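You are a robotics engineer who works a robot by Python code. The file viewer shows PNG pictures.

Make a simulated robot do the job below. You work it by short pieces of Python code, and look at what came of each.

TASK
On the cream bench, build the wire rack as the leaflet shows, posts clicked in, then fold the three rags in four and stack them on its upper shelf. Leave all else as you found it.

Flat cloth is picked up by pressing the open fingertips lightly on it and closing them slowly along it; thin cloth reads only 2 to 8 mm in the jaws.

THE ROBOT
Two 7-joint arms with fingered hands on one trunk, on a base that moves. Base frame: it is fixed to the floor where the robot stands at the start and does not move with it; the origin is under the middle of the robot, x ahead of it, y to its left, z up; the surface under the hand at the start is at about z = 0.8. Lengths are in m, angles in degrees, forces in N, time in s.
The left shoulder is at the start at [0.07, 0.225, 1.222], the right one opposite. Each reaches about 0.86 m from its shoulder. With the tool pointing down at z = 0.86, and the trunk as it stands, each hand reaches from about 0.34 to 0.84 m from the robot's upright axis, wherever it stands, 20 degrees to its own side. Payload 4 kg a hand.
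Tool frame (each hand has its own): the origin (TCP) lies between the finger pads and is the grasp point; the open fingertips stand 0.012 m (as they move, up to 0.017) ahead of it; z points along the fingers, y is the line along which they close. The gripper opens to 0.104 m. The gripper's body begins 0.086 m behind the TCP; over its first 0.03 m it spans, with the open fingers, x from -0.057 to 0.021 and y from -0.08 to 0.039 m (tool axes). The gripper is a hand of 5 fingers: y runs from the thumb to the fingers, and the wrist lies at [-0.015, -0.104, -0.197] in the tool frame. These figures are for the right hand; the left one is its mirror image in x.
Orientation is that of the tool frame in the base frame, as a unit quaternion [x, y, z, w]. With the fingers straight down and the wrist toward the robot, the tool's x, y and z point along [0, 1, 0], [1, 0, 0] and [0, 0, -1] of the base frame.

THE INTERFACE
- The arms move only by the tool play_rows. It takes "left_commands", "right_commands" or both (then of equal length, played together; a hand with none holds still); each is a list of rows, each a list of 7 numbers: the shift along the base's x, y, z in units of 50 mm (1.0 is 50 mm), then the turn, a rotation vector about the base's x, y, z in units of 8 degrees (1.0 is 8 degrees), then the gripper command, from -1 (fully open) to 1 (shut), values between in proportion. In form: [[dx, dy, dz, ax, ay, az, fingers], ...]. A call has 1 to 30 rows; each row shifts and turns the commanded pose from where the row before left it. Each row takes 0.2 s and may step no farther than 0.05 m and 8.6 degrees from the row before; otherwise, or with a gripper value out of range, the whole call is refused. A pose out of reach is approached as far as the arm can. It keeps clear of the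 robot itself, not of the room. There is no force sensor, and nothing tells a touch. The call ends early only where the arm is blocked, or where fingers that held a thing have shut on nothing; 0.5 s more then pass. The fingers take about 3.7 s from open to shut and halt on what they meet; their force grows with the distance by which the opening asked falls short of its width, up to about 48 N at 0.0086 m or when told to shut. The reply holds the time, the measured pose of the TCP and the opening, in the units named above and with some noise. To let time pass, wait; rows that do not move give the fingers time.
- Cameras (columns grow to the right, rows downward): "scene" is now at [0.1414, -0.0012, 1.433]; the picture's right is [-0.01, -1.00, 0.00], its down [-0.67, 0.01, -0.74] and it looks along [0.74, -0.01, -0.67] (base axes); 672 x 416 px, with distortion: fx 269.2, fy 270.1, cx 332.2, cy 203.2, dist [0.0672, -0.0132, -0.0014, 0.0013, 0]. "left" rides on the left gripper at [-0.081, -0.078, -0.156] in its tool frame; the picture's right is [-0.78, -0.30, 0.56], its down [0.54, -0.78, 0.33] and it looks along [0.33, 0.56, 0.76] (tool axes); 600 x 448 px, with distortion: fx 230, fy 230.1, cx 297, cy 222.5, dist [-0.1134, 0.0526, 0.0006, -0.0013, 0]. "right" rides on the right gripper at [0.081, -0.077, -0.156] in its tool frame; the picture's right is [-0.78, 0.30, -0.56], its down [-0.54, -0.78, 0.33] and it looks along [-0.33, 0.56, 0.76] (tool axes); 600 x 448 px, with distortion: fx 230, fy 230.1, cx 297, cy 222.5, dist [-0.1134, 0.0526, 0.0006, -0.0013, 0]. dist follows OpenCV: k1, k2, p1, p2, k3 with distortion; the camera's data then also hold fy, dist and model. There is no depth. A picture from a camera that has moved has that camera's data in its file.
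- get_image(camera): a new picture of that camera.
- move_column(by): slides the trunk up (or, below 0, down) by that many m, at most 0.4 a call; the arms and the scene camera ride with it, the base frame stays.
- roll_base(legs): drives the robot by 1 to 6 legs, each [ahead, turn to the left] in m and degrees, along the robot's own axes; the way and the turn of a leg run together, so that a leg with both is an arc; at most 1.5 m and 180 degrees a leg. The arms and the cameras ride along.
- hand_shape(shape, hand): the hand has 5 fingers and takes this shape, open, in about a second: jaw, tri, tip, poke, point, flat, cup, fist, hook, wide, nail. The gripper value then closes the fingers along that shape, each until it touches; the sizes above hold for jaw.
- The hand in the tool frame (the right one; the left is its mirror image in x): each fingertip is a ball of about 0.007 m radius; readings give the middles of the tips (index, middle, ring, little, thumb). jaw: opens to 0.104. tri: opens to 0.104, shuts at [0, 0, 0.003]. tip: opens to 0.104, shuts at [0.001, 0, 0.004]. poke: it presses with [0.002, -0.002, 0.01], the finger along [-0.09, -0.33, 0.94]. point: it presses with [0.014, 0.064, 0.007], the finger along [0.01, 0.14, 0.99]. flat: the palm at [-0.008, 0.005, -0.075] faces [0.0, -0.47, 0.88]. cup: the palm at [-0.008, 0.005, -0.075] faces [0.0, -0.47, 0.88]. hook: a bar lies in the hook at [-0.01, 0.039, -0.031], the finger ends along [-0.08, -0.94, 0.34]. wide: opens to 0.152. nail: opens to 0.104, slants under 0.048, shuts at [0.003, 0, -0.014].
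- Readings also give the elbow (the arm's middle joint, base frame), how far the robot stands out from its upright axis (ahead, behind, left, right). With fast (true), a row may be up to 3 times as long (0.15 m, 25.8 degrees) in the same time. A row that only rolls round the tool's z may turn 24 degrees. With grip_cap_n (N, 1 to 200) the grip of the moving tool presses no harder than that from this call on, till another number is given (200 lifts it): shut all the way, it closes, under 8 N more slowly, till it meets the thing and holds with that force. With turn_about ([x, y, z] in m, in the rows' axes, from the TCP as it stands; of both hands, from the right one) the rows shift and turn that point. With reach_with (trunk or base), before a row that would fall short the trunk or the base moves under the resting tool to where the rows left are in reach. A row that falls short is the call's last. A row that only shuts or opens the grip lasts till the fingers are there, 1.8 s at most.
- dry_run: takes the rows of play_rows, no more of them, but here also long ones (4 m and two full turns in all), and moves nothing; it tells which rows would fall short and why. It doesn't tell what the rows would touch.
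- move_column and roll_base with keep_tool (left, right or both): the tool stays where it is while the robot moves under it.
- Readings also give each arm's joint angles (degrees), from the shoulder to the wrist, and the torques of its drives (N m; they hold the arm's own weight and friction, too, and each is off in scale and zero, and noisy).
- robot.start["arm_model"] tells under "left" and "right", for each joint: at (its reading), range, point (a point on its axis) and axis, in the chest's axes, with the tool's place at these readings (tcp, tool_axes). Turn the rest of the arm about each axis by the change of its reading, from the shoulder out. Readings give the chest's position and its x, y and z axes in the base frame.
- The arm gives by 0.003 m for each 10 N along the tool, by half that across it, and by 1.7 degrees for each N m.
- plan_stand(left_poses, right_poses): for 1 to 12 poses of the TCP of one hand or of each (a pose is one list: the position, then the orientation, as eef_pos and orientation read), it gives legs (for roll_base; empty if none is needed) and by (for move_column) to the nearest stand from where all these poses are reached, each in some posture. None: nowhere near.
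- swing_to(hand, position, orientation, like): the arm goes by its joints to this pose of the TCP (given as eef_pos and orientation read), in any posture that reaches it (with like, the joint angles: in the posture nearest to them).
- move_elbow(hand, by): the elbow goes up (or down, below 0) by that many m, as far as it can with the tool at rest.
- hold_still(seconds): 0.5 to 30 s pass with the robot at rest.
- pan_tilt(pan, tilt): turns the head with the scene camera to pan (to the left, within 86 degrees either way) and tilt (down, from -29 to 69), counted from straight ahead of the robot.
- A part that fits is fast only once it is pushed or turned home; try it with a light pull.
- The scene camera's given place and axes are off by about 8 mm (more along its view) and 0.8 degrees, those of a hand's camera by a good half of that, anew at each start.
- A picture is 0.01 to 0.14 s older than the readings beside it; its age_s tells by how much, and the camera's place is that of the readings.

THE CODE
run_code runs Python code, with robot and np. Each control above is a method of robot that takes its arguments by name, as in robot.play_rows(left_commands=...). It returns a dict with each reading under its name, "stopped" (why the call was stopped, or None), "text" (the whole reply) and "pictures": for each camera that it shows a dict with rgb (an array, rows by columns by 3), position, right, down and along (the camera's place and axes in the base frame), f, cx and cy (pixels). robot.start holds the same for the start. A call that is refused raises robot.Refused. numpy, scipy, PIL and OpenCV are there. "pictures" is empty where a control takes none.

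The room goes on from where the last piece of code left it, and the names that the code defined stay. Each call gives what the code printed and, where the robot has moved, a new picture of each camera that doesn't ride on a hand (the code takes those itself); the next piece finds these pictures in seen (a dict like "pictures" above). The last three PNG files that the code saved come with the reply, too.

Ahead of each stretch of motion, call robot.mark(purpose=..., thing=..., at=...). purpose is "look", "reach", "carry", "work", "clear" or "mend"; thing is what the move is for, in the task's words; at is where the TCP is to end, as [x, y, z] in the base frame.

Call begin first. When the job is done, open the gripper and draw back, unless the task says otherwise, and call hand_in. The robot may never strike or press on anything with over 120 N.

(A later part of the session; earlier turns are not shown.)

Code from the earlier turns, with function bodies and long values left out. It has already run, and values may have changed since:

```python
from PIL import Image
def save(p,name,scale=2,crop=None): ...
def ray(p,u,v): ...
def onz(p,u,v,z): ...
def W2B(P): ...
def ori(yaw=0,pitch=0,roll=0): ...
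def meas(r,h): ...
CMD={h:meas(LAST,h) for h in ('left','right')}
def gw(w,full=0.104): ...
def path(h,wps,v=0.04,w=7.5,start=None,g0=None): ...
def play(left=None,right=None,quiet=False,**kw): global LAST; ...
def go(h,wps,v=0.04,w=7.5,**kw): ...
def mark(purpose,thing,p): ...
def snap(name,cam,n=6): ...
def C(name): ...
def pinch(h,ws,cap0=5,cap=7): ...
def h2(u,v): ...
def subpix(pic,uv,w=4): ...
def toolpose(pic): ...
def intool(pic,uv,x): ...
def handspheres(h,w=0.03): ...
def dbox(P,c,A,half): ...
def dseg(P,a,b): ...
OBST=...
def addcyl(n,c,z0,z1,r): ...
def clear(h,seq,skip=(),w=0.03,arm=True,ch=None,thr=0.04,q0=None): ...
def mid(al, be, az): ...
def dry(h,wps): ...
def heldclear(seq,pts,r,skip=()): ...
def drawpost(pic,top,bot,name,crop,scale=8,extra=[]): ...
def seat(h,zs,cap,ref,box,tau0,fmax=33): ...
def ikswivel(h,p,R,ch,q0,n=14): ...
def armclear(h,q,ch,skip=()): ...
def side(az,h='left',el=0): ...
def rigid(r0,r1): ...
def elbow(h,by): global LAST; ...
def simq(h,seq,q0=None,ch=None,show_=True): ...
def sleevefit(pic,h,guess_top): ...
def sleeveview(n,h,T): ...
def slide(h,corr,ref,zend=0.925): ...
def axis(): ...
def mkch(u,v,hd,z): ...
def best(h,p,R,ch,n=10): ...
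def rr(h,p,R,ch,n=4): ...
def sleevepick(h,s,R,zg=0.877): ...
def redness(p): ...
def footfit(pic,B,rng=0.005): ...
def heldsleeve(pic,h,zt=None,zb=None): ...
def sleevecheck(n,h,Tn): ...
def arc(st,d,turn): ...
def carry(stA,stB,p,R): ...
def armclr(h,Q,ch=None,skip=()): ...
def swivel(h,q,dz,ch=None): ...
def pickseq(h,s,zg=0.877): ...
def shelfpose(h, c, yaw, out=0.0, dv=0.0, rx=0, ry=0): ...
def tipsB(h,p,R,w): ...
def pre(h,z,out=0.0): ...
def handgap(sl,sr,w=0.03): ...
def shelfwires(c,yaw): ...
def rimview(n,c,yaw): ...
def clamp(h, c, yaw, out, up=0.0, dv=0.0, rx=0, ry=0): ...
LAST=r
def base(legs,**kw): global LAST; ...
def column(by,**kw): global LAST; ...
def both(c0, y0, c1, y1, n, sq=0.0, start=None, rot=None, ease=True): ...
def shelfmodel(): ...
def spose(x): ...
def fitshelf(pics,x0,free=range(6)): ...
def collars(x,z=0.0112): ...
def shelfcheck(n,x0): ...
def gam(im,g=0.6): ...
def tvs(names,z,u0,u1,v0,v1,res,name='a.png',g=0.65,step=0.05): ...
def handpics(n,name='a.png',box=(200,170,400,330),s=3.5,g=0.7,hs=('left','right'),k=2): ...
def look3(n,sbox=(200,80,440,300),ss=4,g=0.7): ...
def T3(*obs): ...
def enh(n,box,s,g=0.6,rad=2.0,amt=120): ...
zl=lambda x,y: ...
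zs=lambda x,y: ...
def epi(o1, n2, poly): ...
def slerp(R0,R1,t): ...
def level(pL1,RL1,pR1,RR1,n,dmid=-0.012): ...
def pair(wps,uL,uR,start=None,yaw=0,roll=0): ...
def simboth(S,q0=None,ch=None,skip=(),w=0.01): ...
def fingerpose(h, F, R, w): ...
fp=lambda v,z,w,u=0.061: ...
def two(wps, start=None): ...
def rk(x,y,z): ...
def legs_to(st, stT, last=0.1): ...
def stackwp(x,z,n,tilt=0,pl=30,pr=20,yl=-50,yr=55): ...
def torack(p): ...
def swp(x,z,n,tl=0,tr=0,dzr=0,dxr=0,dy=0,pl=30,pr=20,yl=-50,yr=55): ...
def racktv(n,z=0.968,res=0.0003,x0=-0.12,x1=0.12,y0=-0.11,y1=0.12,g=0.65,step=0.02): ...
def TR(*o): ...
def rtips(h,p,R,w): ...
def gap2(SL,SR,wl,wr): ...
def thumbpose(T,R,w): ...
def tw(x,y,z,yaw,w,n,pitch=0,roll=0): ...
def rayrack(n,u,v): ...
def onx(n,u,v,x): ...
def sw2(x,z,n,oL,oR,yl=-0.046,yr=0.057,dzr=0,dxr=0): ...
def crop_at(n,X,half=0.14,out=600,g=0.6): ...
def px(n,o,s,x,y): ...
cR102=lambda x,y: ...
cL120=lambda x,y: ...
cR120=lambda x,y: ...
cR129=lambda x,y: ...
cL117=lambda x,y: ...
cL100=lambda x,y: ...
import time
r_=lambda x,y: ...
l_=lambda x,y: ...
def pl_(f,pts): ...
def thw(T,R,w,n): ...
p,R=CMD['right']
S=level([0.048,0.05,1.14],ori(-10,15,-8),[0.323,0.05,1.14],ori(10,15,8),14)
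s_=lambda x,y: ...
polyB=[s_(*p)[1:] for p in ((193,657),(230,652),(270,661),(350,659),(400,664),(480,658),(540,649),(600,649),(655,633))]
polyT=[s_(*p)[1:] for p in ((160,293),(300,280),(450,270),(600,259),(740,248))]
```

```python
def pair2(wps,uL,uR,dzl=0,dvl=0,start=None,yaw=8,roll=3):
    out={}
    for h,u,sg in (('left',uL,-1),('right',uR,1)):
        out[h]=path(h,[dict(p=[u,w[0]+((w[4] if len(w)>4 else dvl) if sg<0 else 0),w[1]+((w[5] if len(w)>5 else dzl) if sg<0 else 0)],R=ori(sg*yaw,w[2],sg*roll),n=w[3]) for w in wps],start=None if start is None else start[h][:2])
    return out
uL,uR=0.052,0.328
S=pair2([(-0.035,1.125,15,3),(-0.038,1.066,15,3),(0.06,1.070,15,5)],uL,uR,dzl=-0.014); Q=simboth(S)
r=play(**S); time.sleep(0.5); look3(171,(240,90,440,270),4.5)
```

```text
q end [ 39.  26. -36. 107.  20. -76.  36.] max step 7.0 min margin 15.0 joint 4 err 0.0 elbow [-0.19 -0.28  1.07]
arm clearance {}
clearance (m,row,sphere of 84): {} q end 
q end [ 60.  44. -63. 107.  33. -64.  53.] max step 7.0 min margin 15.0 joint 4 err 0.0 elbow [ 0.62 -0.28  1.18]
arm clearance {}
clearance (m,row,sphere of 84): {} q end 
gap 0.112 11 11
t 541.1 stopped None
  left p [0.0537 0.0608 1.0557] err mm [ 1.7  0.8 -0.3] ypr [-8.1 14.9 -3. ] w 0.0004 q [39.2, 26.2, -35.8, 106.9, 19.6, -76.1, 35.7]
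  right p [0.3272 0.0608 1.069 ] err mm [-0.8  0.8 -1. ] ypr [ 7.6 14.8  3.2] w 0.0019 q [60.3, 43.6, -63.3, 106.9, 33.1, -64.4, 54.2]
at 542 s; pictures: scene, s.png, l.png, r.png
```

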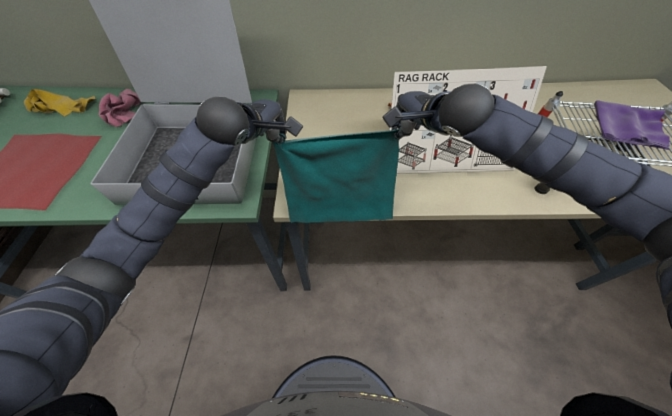

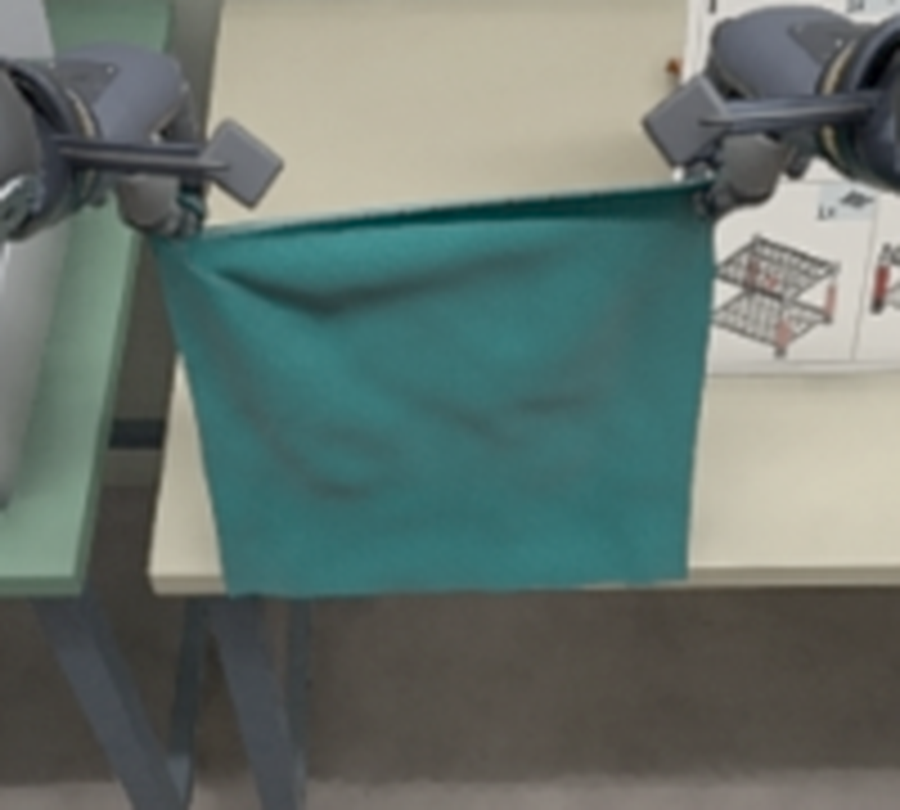

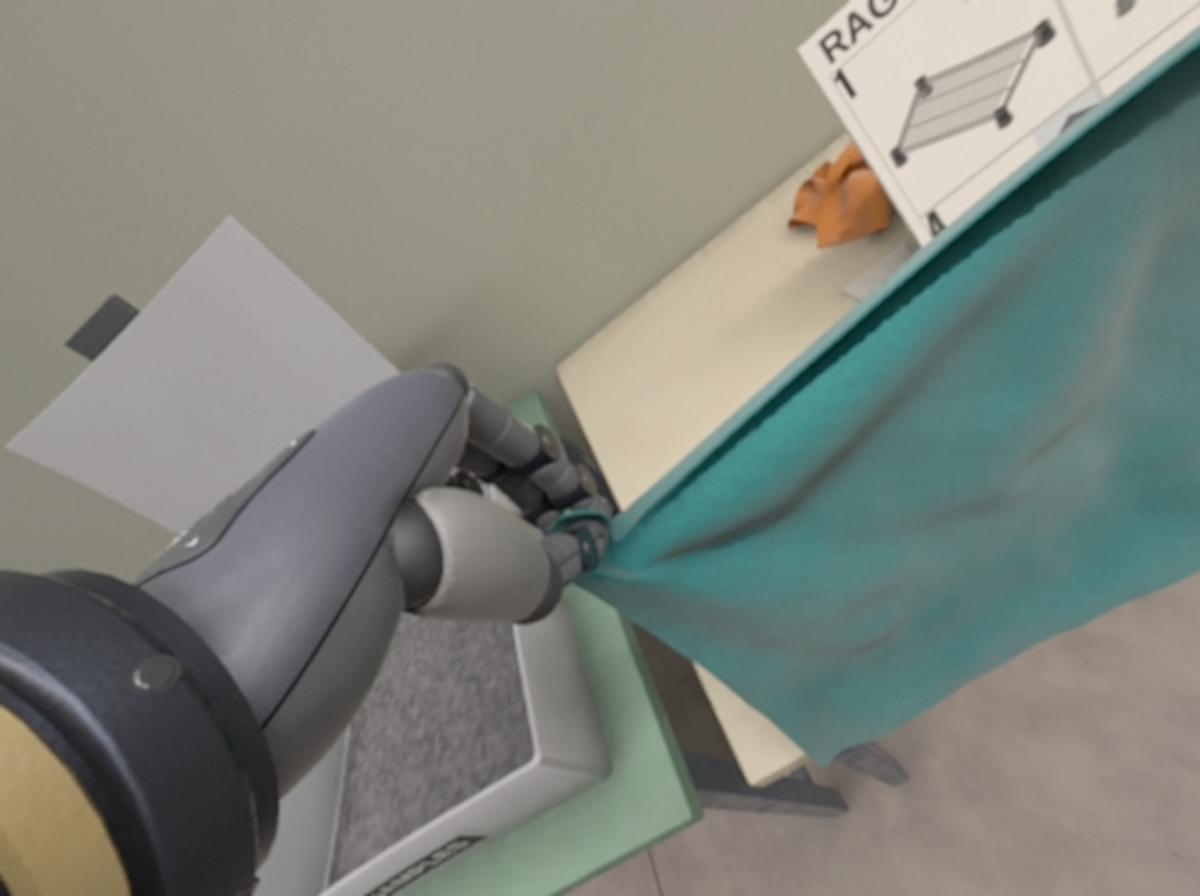

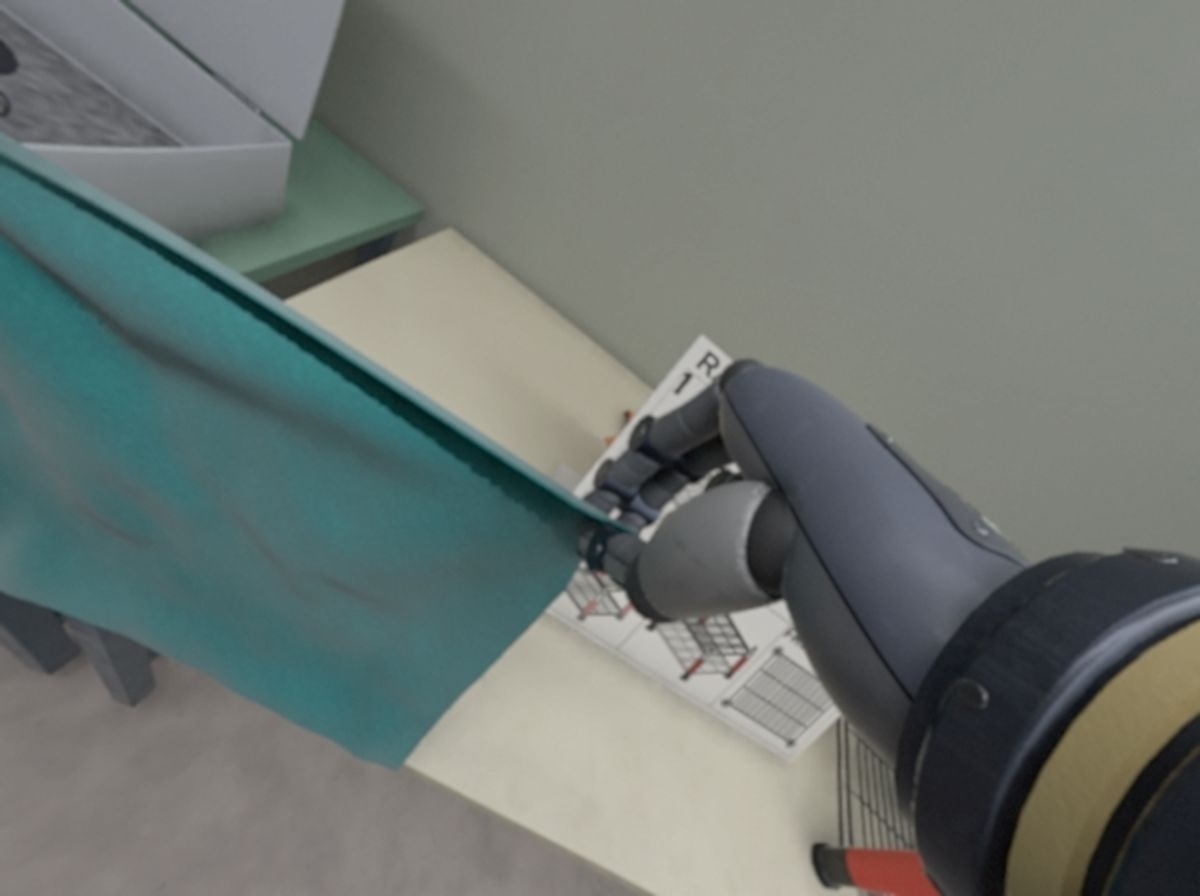

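```python
uL,uR=0.040,0.316
S=pair2([(0.125,1.012,15,3),(0.187,0.985,15,3),(0.182,0.942,15,2)],uL,uR,dzl=-0.006); Q=simboth(S)
r=play(**S); look3(172,(240,90,440,270),4.5)
tvs(['S172'],0.802,-0.02,0.42,-0.04,0.24,0.0004,'s.png',step=0.02)
```

```text
q end [ 45.  17. -39.  65.  21. -46.  25.] max step 7.0 min margin 40.0 joint 2 err 0.0 elbow [-0.13 -0.25  1.08]
arm clearance {}
clearance (m,row,sphere of 84): {} q end 
q end [ 59.  25. -68.  64.  31. -39.  43.] max step 8.0 min margin 43.0 joint 4 err 0.0 elbow [ 0.52 -0.23  1.14]
arm clearance {}
clearance (m,row,sphere of 84): {'leaflet': (0.0398, 7, 36)} q end 
gap 0.111 8 8
t 544.5 stopped None
  left p [0.0413 0.1834 0.9366] err mm [1.3 1.4 0.6] ypr [-8.  15.1 -3.1] w 0.0004 q [45.5, 16.5, -39.4, 64.8, 20.6, -45.7, 25.2]
  right p [0.3147 0.1829 0.9408] err mm [-1.3  0.9 -1.2] ypr [ 7.6 14.8  3.1] w 0.0019 q [58.5, 24.2, -67.3, 63.6, 30.9, -39.0, 43.0]
at 545 s; pictures: scene, l.png, r.png, s.png
```

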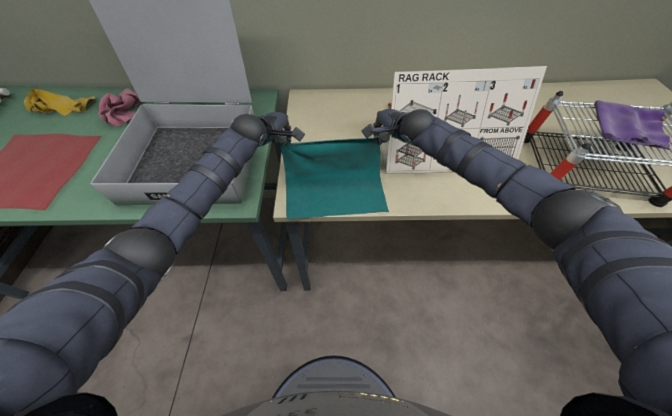

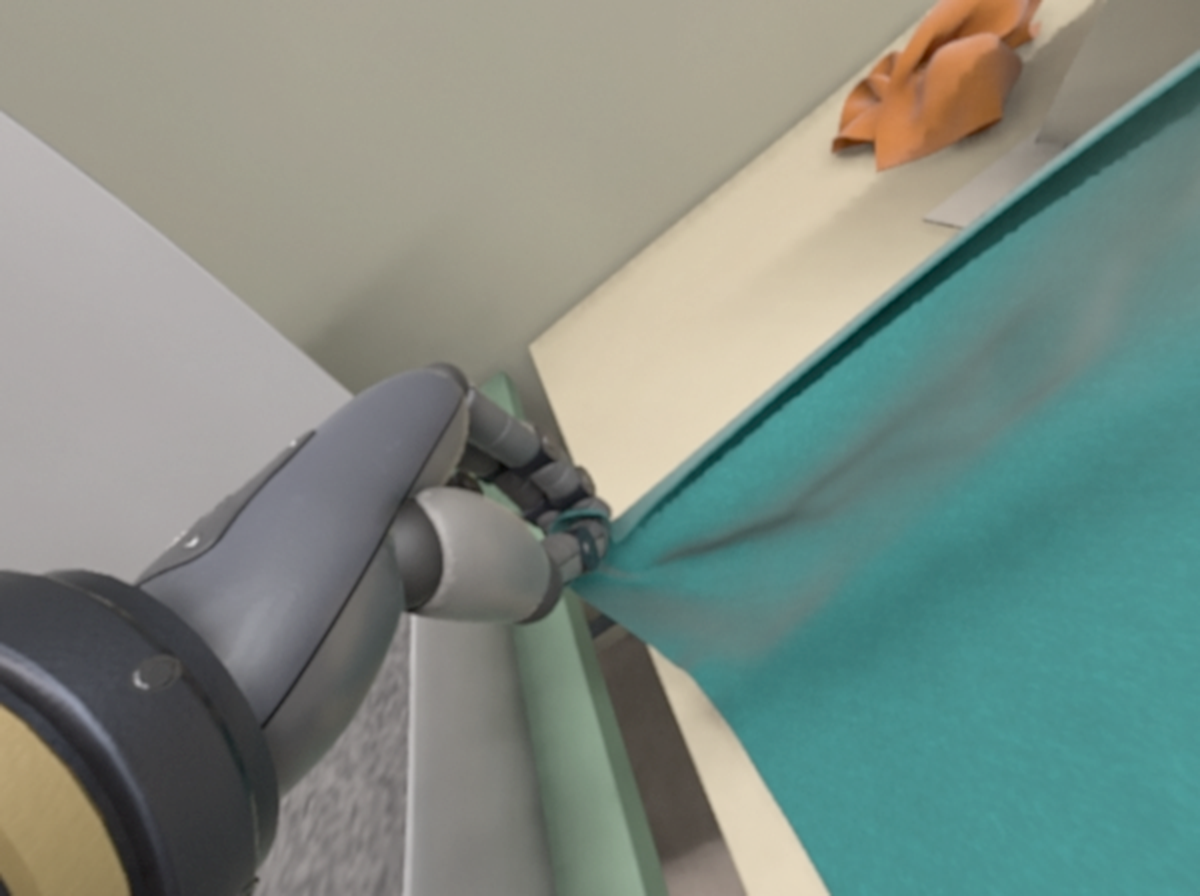

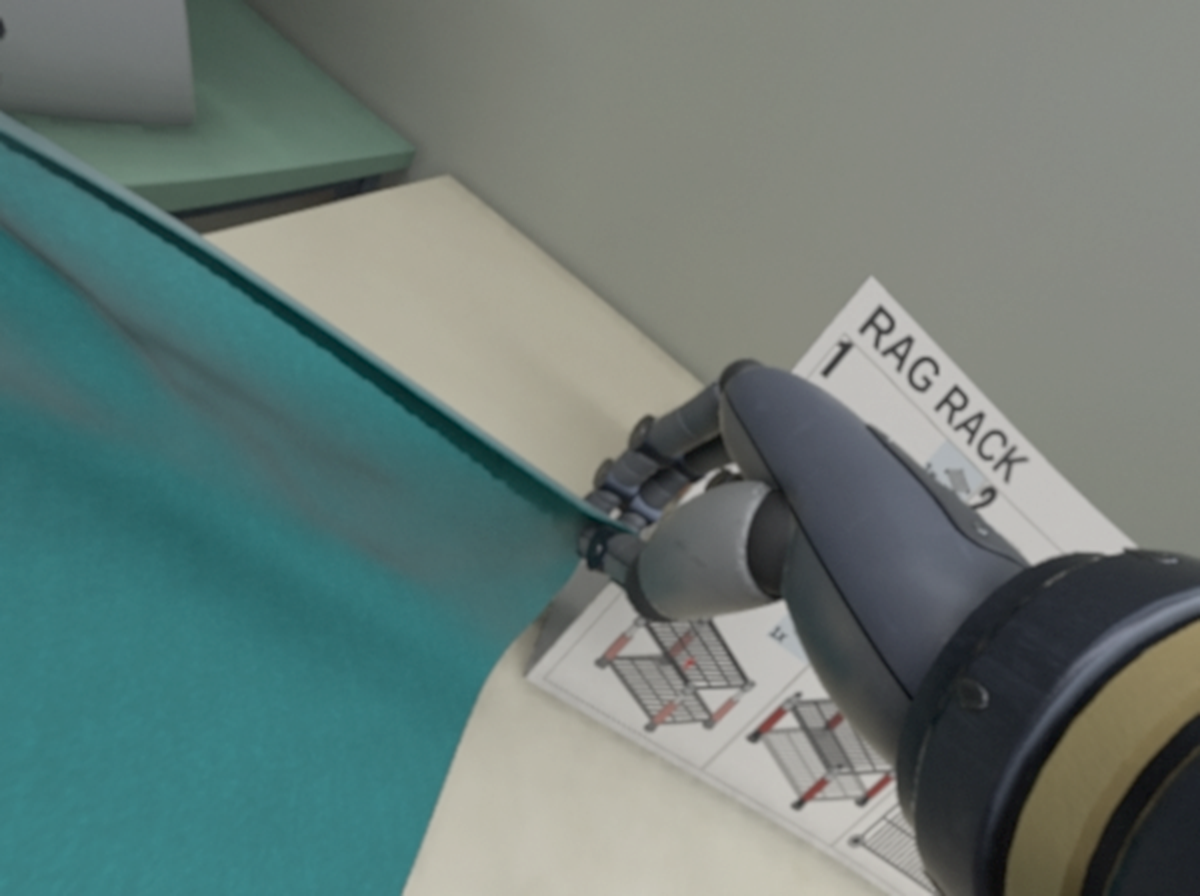

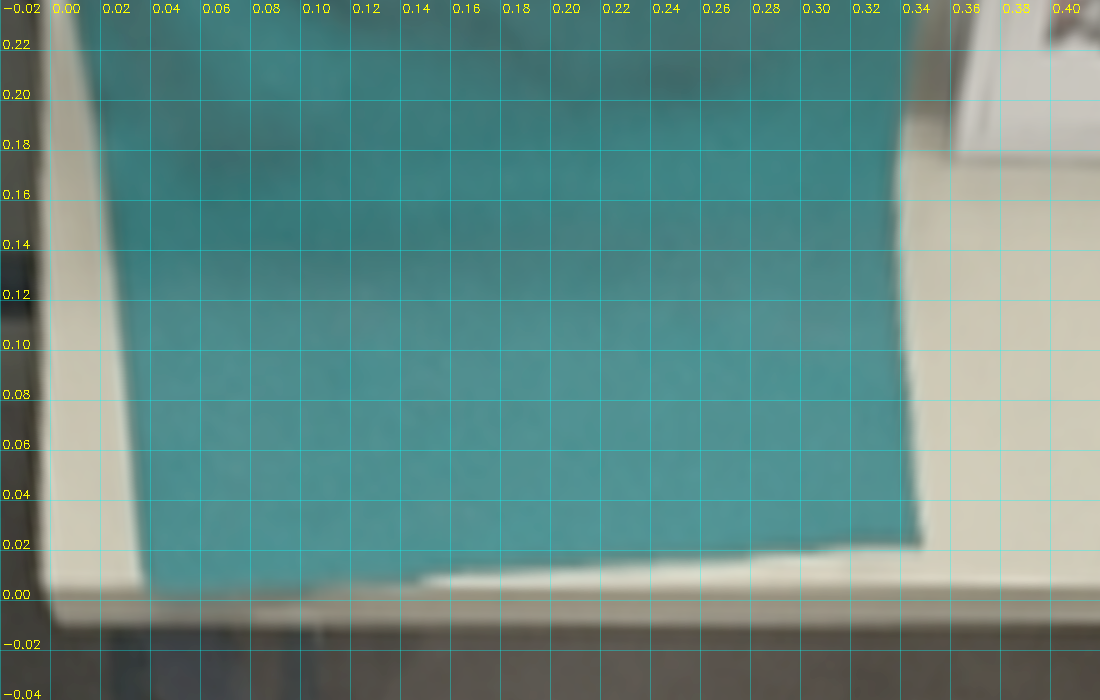

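```python
def two_(rows):
    return two([(np.array(pl,float),ori(yl,pt,-3),np.array(pr,float),ori(yr,pt,3),n) for pl,pr,yl,yr,pt,n in rows])
S=two_([([0.043,0.153,0.950],[0.318,0.177,0.937],-5,11,18,2),([0.049,0.085,0.887],[0.324,0.115,0.880],-4,12,30,4),([0.054,0.035,0.840],[0.329,0.068,0.837],-4,12,41,3),([0.056,0.012,0.823],[0.331,0.048,0.822],-4,12,45,2)])
Q=simboth(S)
r=play(**S); look3(173,(240,90,440,270),4.5)
tvs(['S173'],0.805,-0.02,0.42,-0.04,0.24,0.0004,'s.png',step=0.02)
```

```text
q end [ -5.  -9.  -1.  83. -51.   5.  44.] max step 11.0 min margin 14.0 joint 2 err 0.0 elbow [-0.   -0.5   0.97]
arm clearance {}
clearance (m,row,sphere of 84): {'bench': (0.0044, 10, 68)} q end 
q end [  4.   9. -13.  75. -35.   7.  46.] max step 10.0 min margin 32.0 joint 2 err 0.0 elbow [ 0.45 -0.45  0.97]
arm clearance {}
clearance (m,row,sphere of 84): {'bench': (0.0034, 10, 68)} q end 
gap 0.112 11 11
t 548.0 stopped None
  left p [0.0566 0.0124 0.8226] err mm [ 0.6  0.4 -0.4] ypr [-4.1 44.6 -2.8] w 0.0 q [0.2, 11.7, -27.0, 83.1, -87.9, -19.6, 104.1]
  right p [0.3313 0.048  0.8217] err mm [ 0.3 -0.  -0.3] ypr [11.7 44.6  3. ] w 0.0019 q [4.3, 8.2, -11.8, 75.2, -46.8, 6.7, 57.1]
at 548 s; pictures: scene, l.png, r.png, s.png
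```

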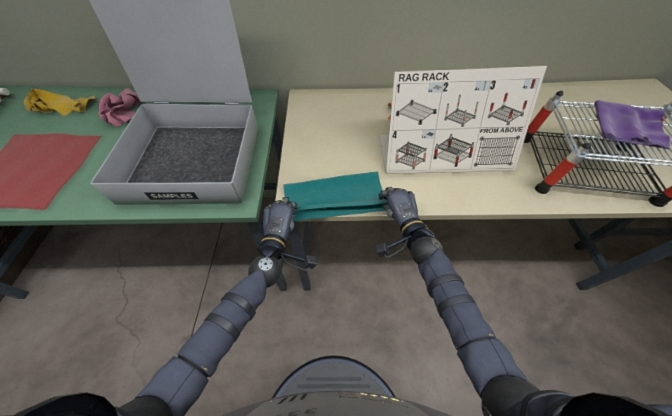

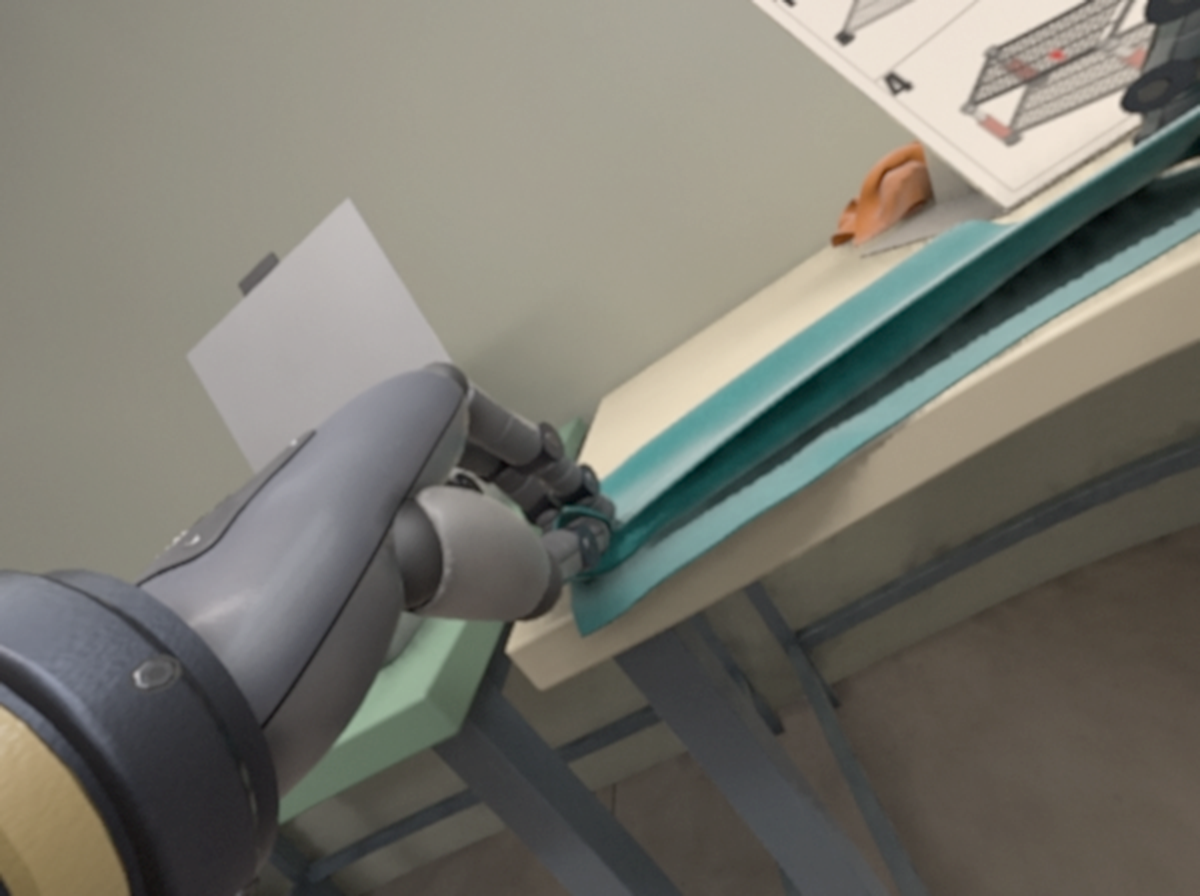

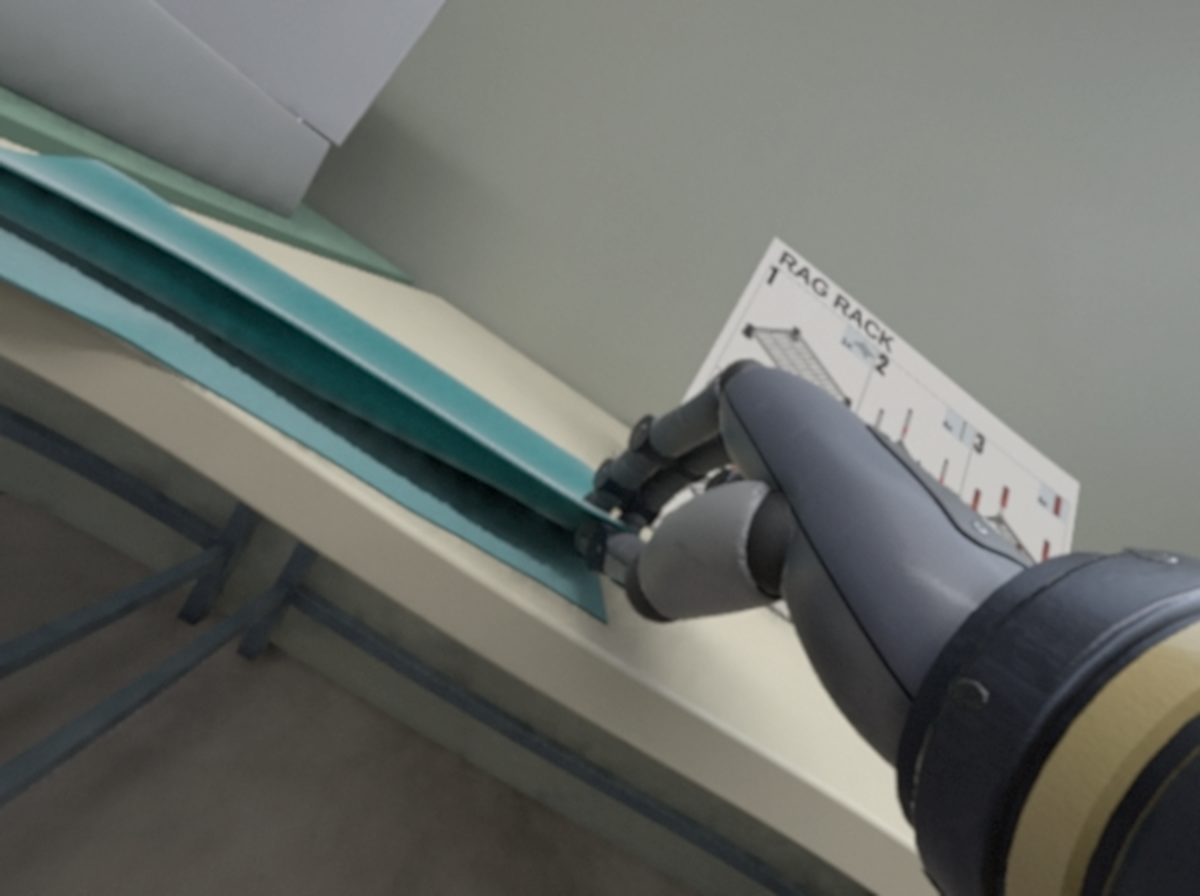

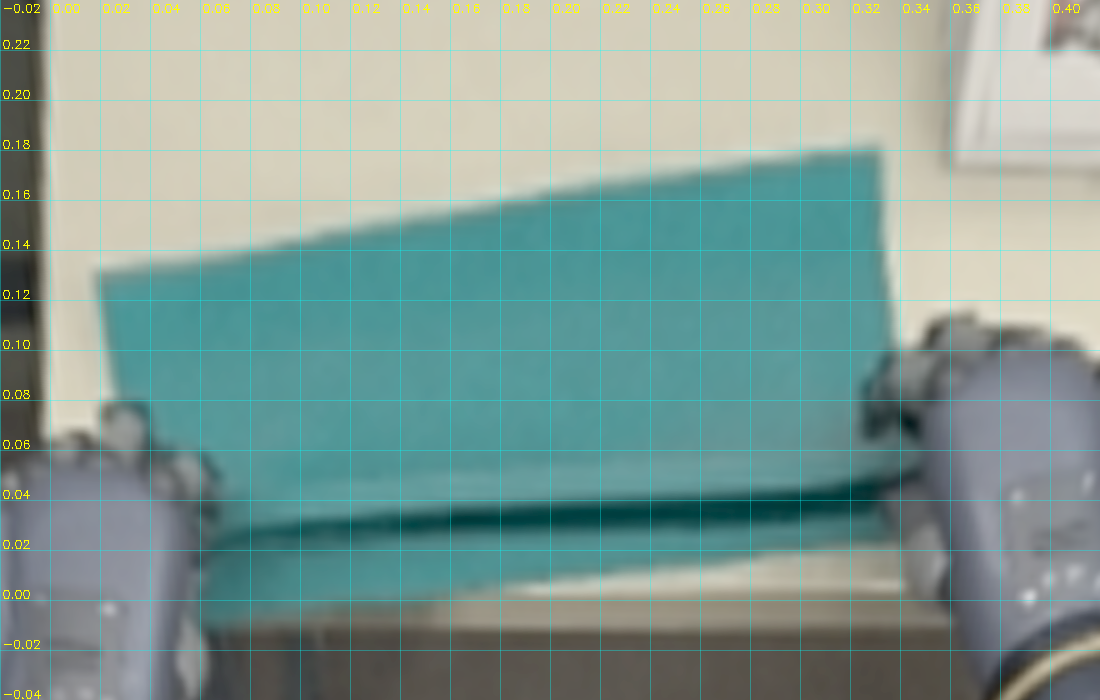

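```python
pL_,RL_=CMD['left']; pR_,RR_=CMD['right']
SR=path('right',[dict(p=pR_+[0.002,-0.012,0.001],n=2),dict(p=pR_+[0.002,-0.012,0.006],g=gw(0.015),gnow=True,n=3),dict(p=pR_+[0.004,-0.05,0.008],n=3),dict(p=pR_+[0.0,-0.07,0.05],n=2)])
SL=path('left',[dict(p=pL_+[0,0,0.001],n=2),dict(p=pL_+[0,0.002,0.006],g=gw(0.015),gnow=True,n=3),dict(p=pL_+[-0.002,-0.045,0.006],n=3),dict(p=pL_+[-0.004,-0.075,0.012],n=2)])
Q=simboth({'left':SL,'right':SR},w=0.015)
mark('clear','teal rag',SR[-1][0])
r=play(left=SL,right=SR); look3(174,(240,90,440,270),4.5)
tvs(['S174'],0.805,-0.02,0.42,-0.06,0.22,0.0004,'s.png',step=0.02)
```

```text
q end [-12.  15. -27.  96. -88. -23. 102.] max step 3.0 min margin 35.0 joint 2 err 0.0 elbow [-0.13 -0.54  0.98]
arm clearance {}
clearance (m,row,sphere of 84): {'bench': (0.0031, 0, 68)} q end 
q end [ -7.  19. -18.  98. -42.  -6.  60.] max step 6.0 min margin 31.0 joint 2 err 0.0 elbow [ 0.5  -0.52  0.98]
arm clearance {}
clearance (m,row,sphere of 84): {'bench': (0.0021, 0, 68)} q end 
gap 0.128 10 10
t 550.9 stopped None
  left p [ 0.0526 -0.0626  0.8352] err mm [0.6 0.4 0.2] ypr [-4.2 45.1 -2.6] w 0.016 q [-11.5, 16.3, -28.5, 96.5, -87.5, -24.1, 102.0]
  right p [ 0.3312 -0.0214  0.8722] err mm [0.2 0.6 0.2] ypr [11.6 44.6  3.2] w 0.0152 q [-7.0, 19.1, -19.0, 98.4, -41.6, -6.8, 60.1]
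at 551 s; pictures: scene, l.png, r.png, s.png
```

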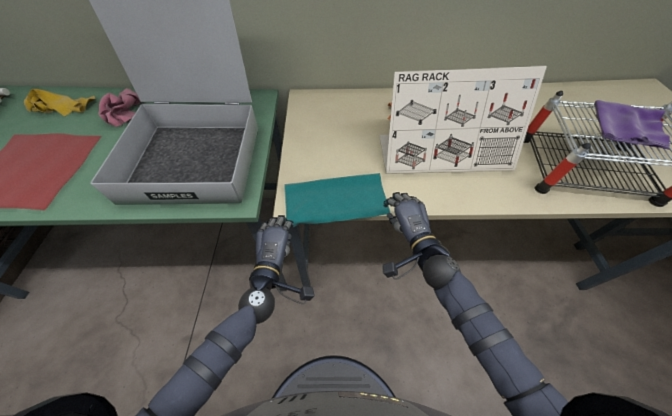

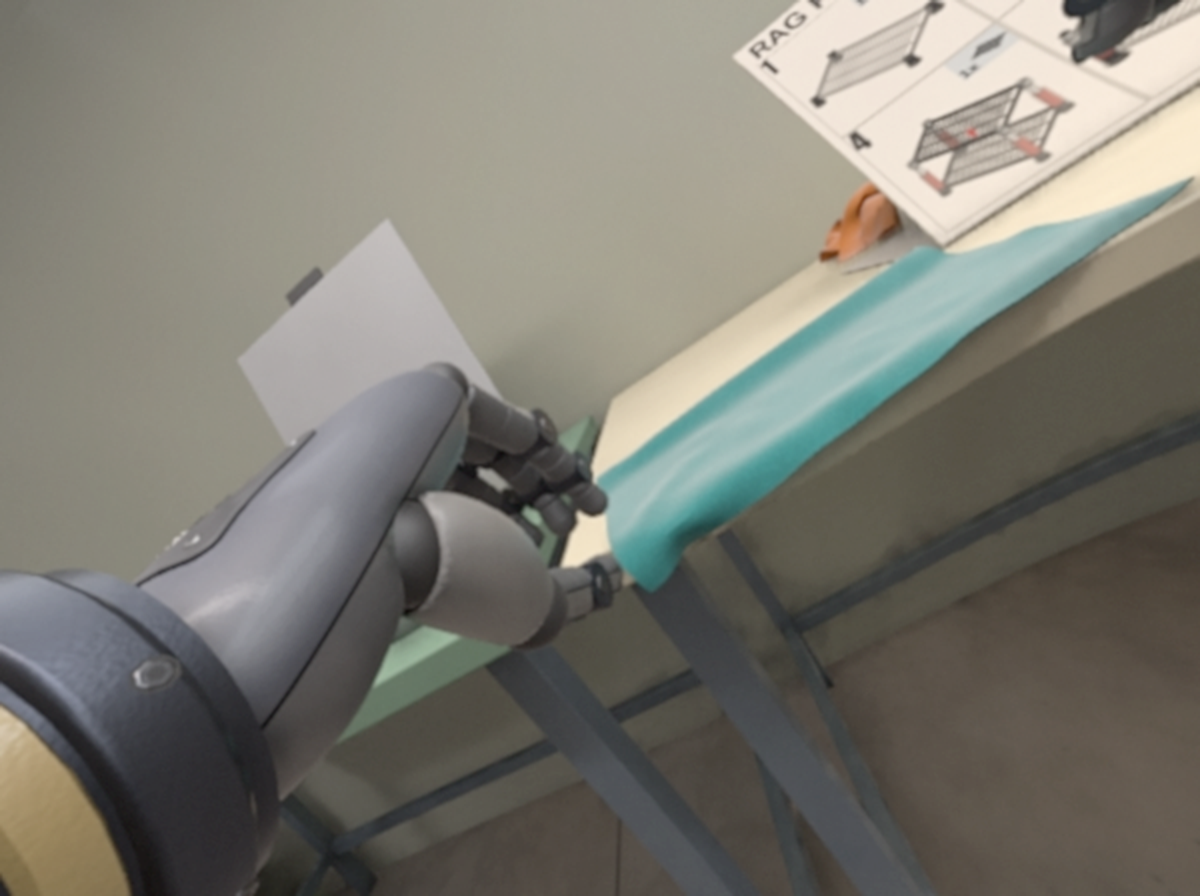

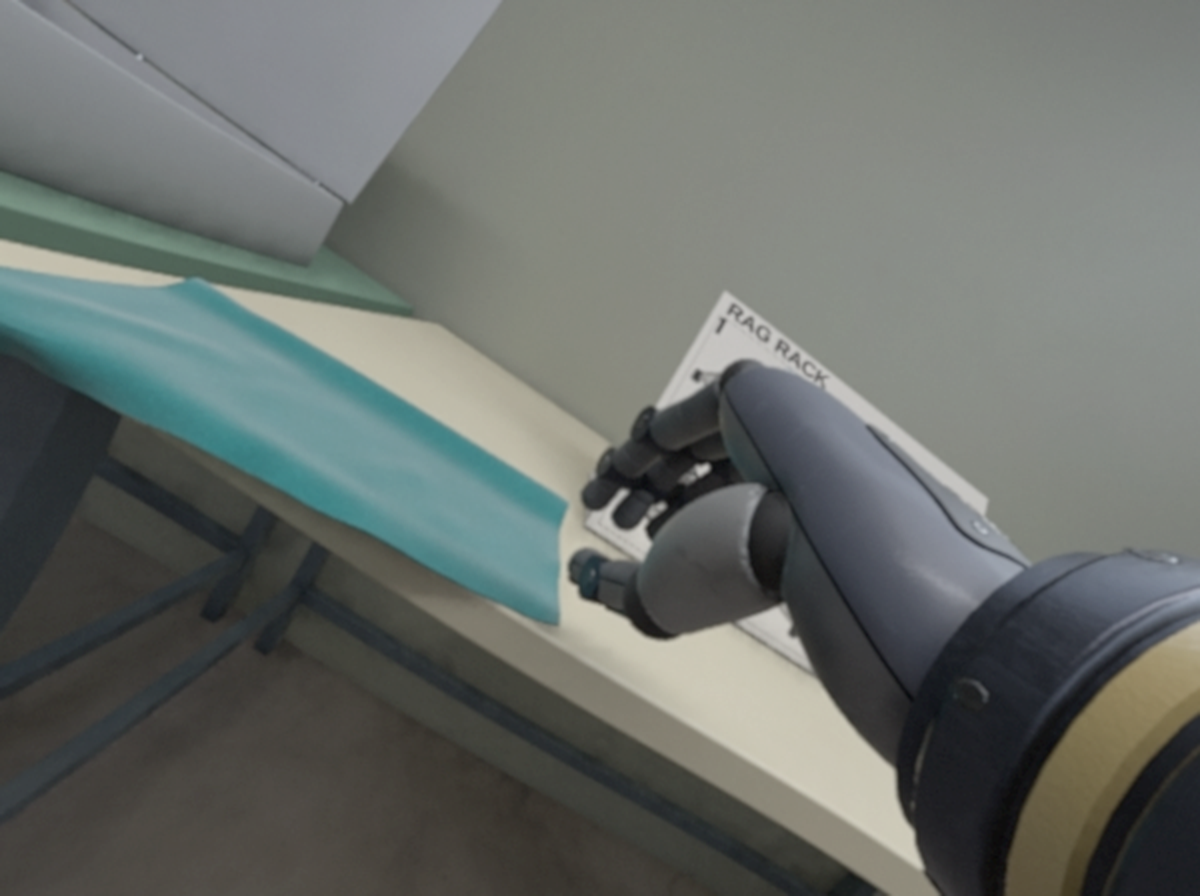

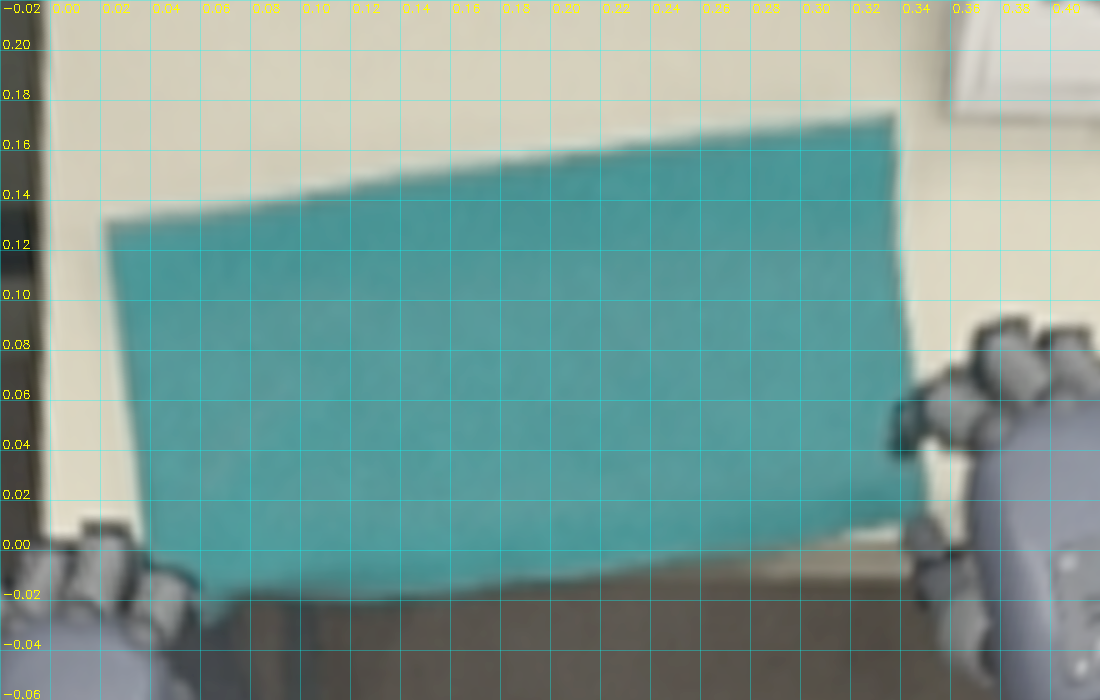

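```python
snap('L175','left',4); snap('R175','right',3); snap('S175','scene',3)
Image.fromarray(np.hstack([enh('L175',(275,225,395,315),9),enh('S175',(265,190,315,235),18)])).save('a.png')
print('lower corner before',T3(('L173',583/2,636/2),('R173',0,0))[1] if False else '')
for z in (0.79,0.795,0.80): print(z,W2B(onz(C('L173'),291.5,318,z)).round(3))
def rayB(n,u,v):
    p=C(n); o=np.array(p['position']); d=ray(p,u,v); a=W2B(o); b=W2B(o+d); return a,b-a
def onB(n,u,v,ax,val):
    o,d=rayB(n,u,v); return (o+d*(val-o[ax])/d[ax]).round(4)
print(rayB('L175',300,280)[0])
for q in ((325,296),(340,275),(380,252),(420,217)): print(q,[onB('L175',*q,1,v).tolist() for v in (-0.01,-0.02,-0.03)])
```

```text
lower corner before 
0.79 [0.034 0.002 0.79 ]
0.795 [ 0.039 -0.006  0.795]
0.8 [ 0.043 -0.015  0.8  ]
[ 0.1164 -0.2322  0.8933]
(325, 296) [[0.0437, -0.01, 0.7705], [0.047, -0.02, 0.7761], [0.0502, -0.03, 0.7816]]
(340, 275) [[0.071, -0.01, 0.7833], [0.0731, -0.02, 0.7883], [0.0751, -0.03, 0.7932]]
(380, 252) [[0.119, -0.01, 0.7827], [0.1189, -0.02, 0.7876], [0.1188, -0.03, 0.7926]]
(420, 217) [[0.1701, -0.01, 0.7924], [0.1677, -0.02, 0.797], [0.1653, -0.03, 0.8015]]
at 551 s; pictures: a.png
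```

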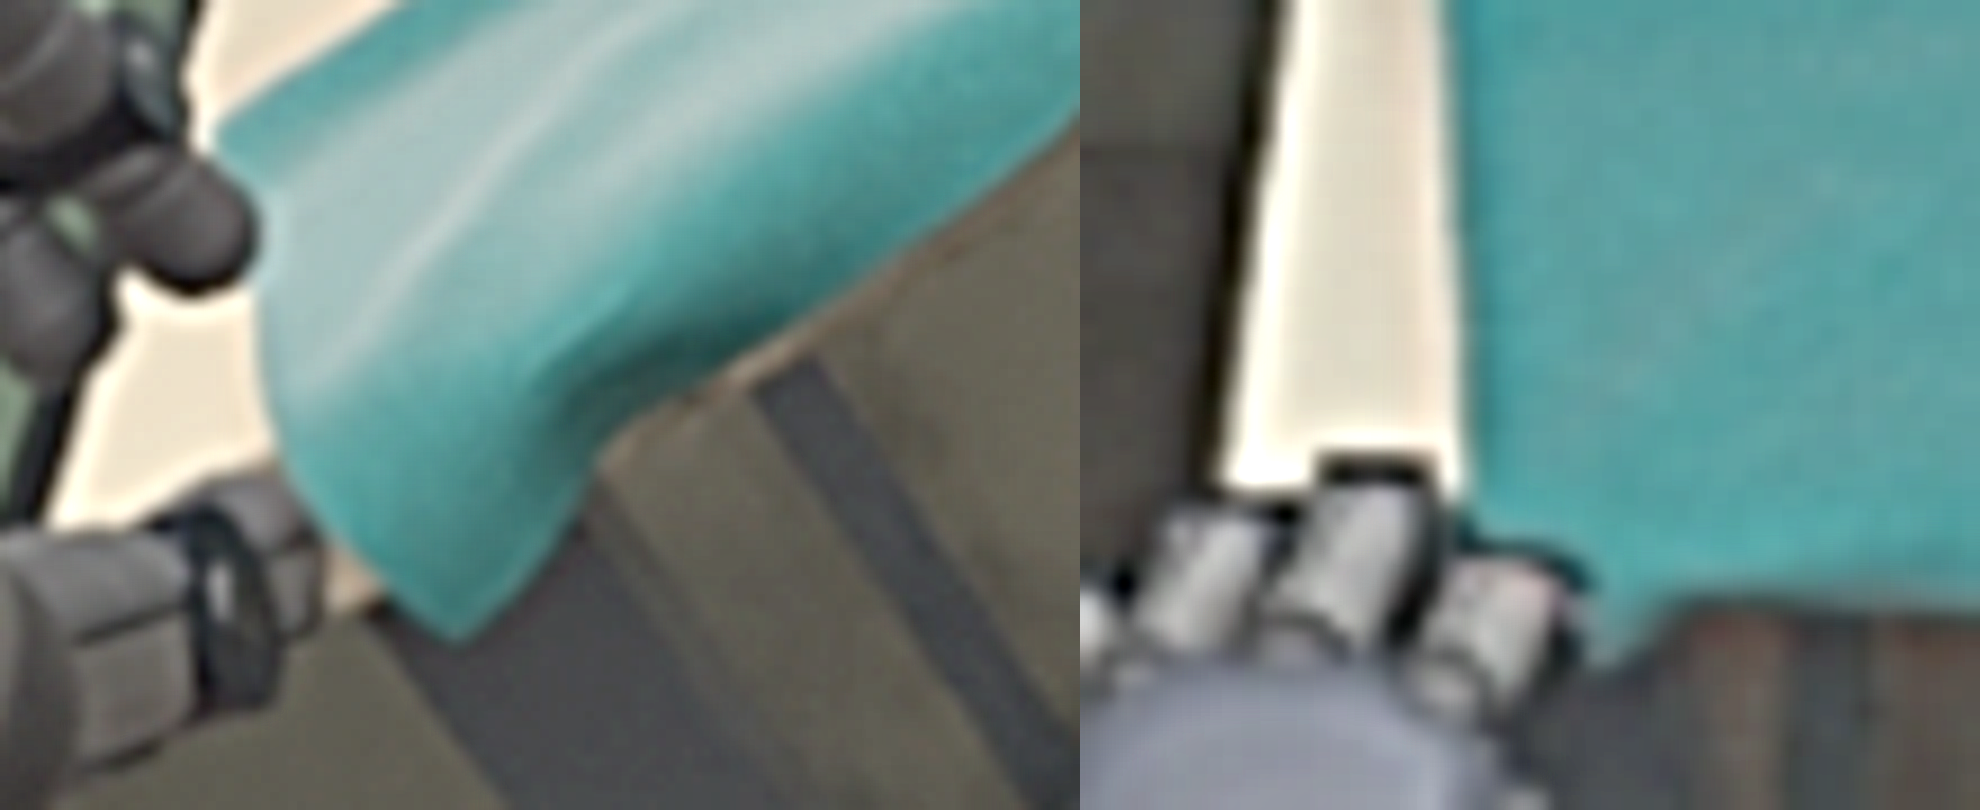

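```python
RLs=ori(-8,58,0)
WL=[thw([0.051,-0.052,0.775],RLs,0.055,6),thw([0.053,-0.03,0.759],RLs,0.055,2),thw([0.054,-0.005,0.759],RLs,0.055,2)]
SL=path('left',WL); print(tipsB('left',*SL[-1][:2],0.055).round(3).tolist()); Q=simq('left',SL); armclr('left',Q)
WL2=[thw([0.054,-0.0045,0.785],RLs,0.018,7),thw([0.054,-0.0065,0.796],RLs,0.004,3)]
SL2=path('left',WL2,start=SL[-1][:2]); Q2=simq('left',SL2,Q[-1]); print(tipsB('left',*SL2[6][:2],0.018).round(3).tolist(),tipsB('left',*SL2[-1][:2],0.004).round(3).tolist())
for v in (-0.44,-0.42,-0.40):
    ch=mkch(0.172,v,-0.9,1.297)
    print(v,best('right',[0.04,0.128,0.811],ori(30,3),ch),best('left',[0.054,0,0.804],ori(-8,58),ch),best('left',[0.054,0,0.808],ori(-15,40),ch))
print(OBST.keys())
```

```text
[[0.065, 0.032, 0.818], [0.048, 0.034, 0.818], [0.032, 0.033, 0.821], [0.054, -0.005, 0.759]]
q end [  10.   17.  -47.   62. -117.  -45.  146.] max step 10.0 min margin 26.0 joint 7 err 0.0 elbow [-0.13 -0.42  0.98]
arm clearance {}
q end [   6.   19.  -45.   70. -115.  -43.  141.] max step 1.0 min margin 27.0 joint 7 err 0.0 elbow [-0.14 -0.44  0.98]
[[0.062, 0.013, 0.812], [0.046, 0.015, 0.812], [0.029, 0.015, 0.815], [0.054, -0.004, 0.785]] [[0.061, 0.003, 0.812], [0.045, 0.006, 0.812], [0.028, 0.005, 0.815], [0.054, -0.007, 0.796]]
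-0.44 (array([ 50.,  -4., -83.,  57.,  22., -45.,  47.]), 19, array([ 0.37, -0.12,  1.09]), ('bench', 0.158)) (array([  3.,  32., -68.,  84., -99., -64., 132.]), 40, array([-0.21, -0.34,  1.01]), ('bench', 0.177)) (array([-15.,  28., -35., 101., -85., -24., 105.]), 43, array([-0.19, -0.42,  1.01]), ('bench', 0.175))
-0.42 (array([ 49.,  -2., -84.,  63.,  19., -47.,  51.]), 21, array([ 0.38, -0.1 ,  1.08]), ('bench', 0.158)) (array([   0.,   33.,  -68.,   86., -100.,  -65.,  131.]), 41, array([-0.21, -0.33,  1.01]), ('bench', 0.177)) (array([-18.,  28., -35., 102., -88., -25., 107.]), 42, array([-0.2 , -0.42,  1.01]), ('bench', 0.175))
-0.4 (array([ 48.,   0., -85.,  68.,  17., -50.,  54.]), 23, array([ 0.39, -0.09,  1.08]), ('bench', 0.158)) (array([  -2.,   33.,  -69.,   87., -102.,  -67.,  131.]), 41, array([-0.21, -0.32,  1.01]), ('bench', 0.177)) (array([-21.,  29., -36., 104., -91., -27., 109.]), 40, array([-0.2 , -0.41,  1.02]), ('bench', 0.175))
dict_keys(['leaflet', 'wall', 'bench', 'postFR', 'postNR', 'postNL', 'postFL', 'rack', 'bin'])
at 551 s; pictures: none, as the robot has not moved
```

```python
SR=path('right',[dict(p=[0.22,-0.01,0.91],R=ori(28,12,0),g=gw(0.045),n=len(SL))]); print(min(gap2(SL,SR,0.055,0.045))); simq('right',SR)
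mark('reach','teal rag',[0.054,0.0,0.804])
r=play(left=SL,right=SR); handpics(176,'a.png',(240,180,420,360),5,hs=('left',)); save(gam(snap('R176','right',2)['rgb'],0.7),'b.png',2)
```

```text
(0.137, 4, 0)
q end [ 35.  30. -58. 102.  19. -53.  35.] max step 7.0 min margin 39.0 joint 4 err 0.0 elbow [ 0.55 -0.32  1.06]
t 553.5 stopped None
  left p [0.057  0.012  0.7912] err mm [0.7 0.9 0.5] ypr [-8.3 57.8  0.6] w 0.0536 q [9.5, 16.3, -46.3, 62.6, -117.4, -44.2, 144.9]
  right p [ 0.2204 -0.0088  0.9102] err mm [0.4 1.2 0.2] ypr [27.6 12.1 -0. ] w 0.0445 q [38.7, 31.1, -63.0, 101.8, 19.1, -52.4, 39.6]
at 553 s; pictures: scene, a.png, b.png
```

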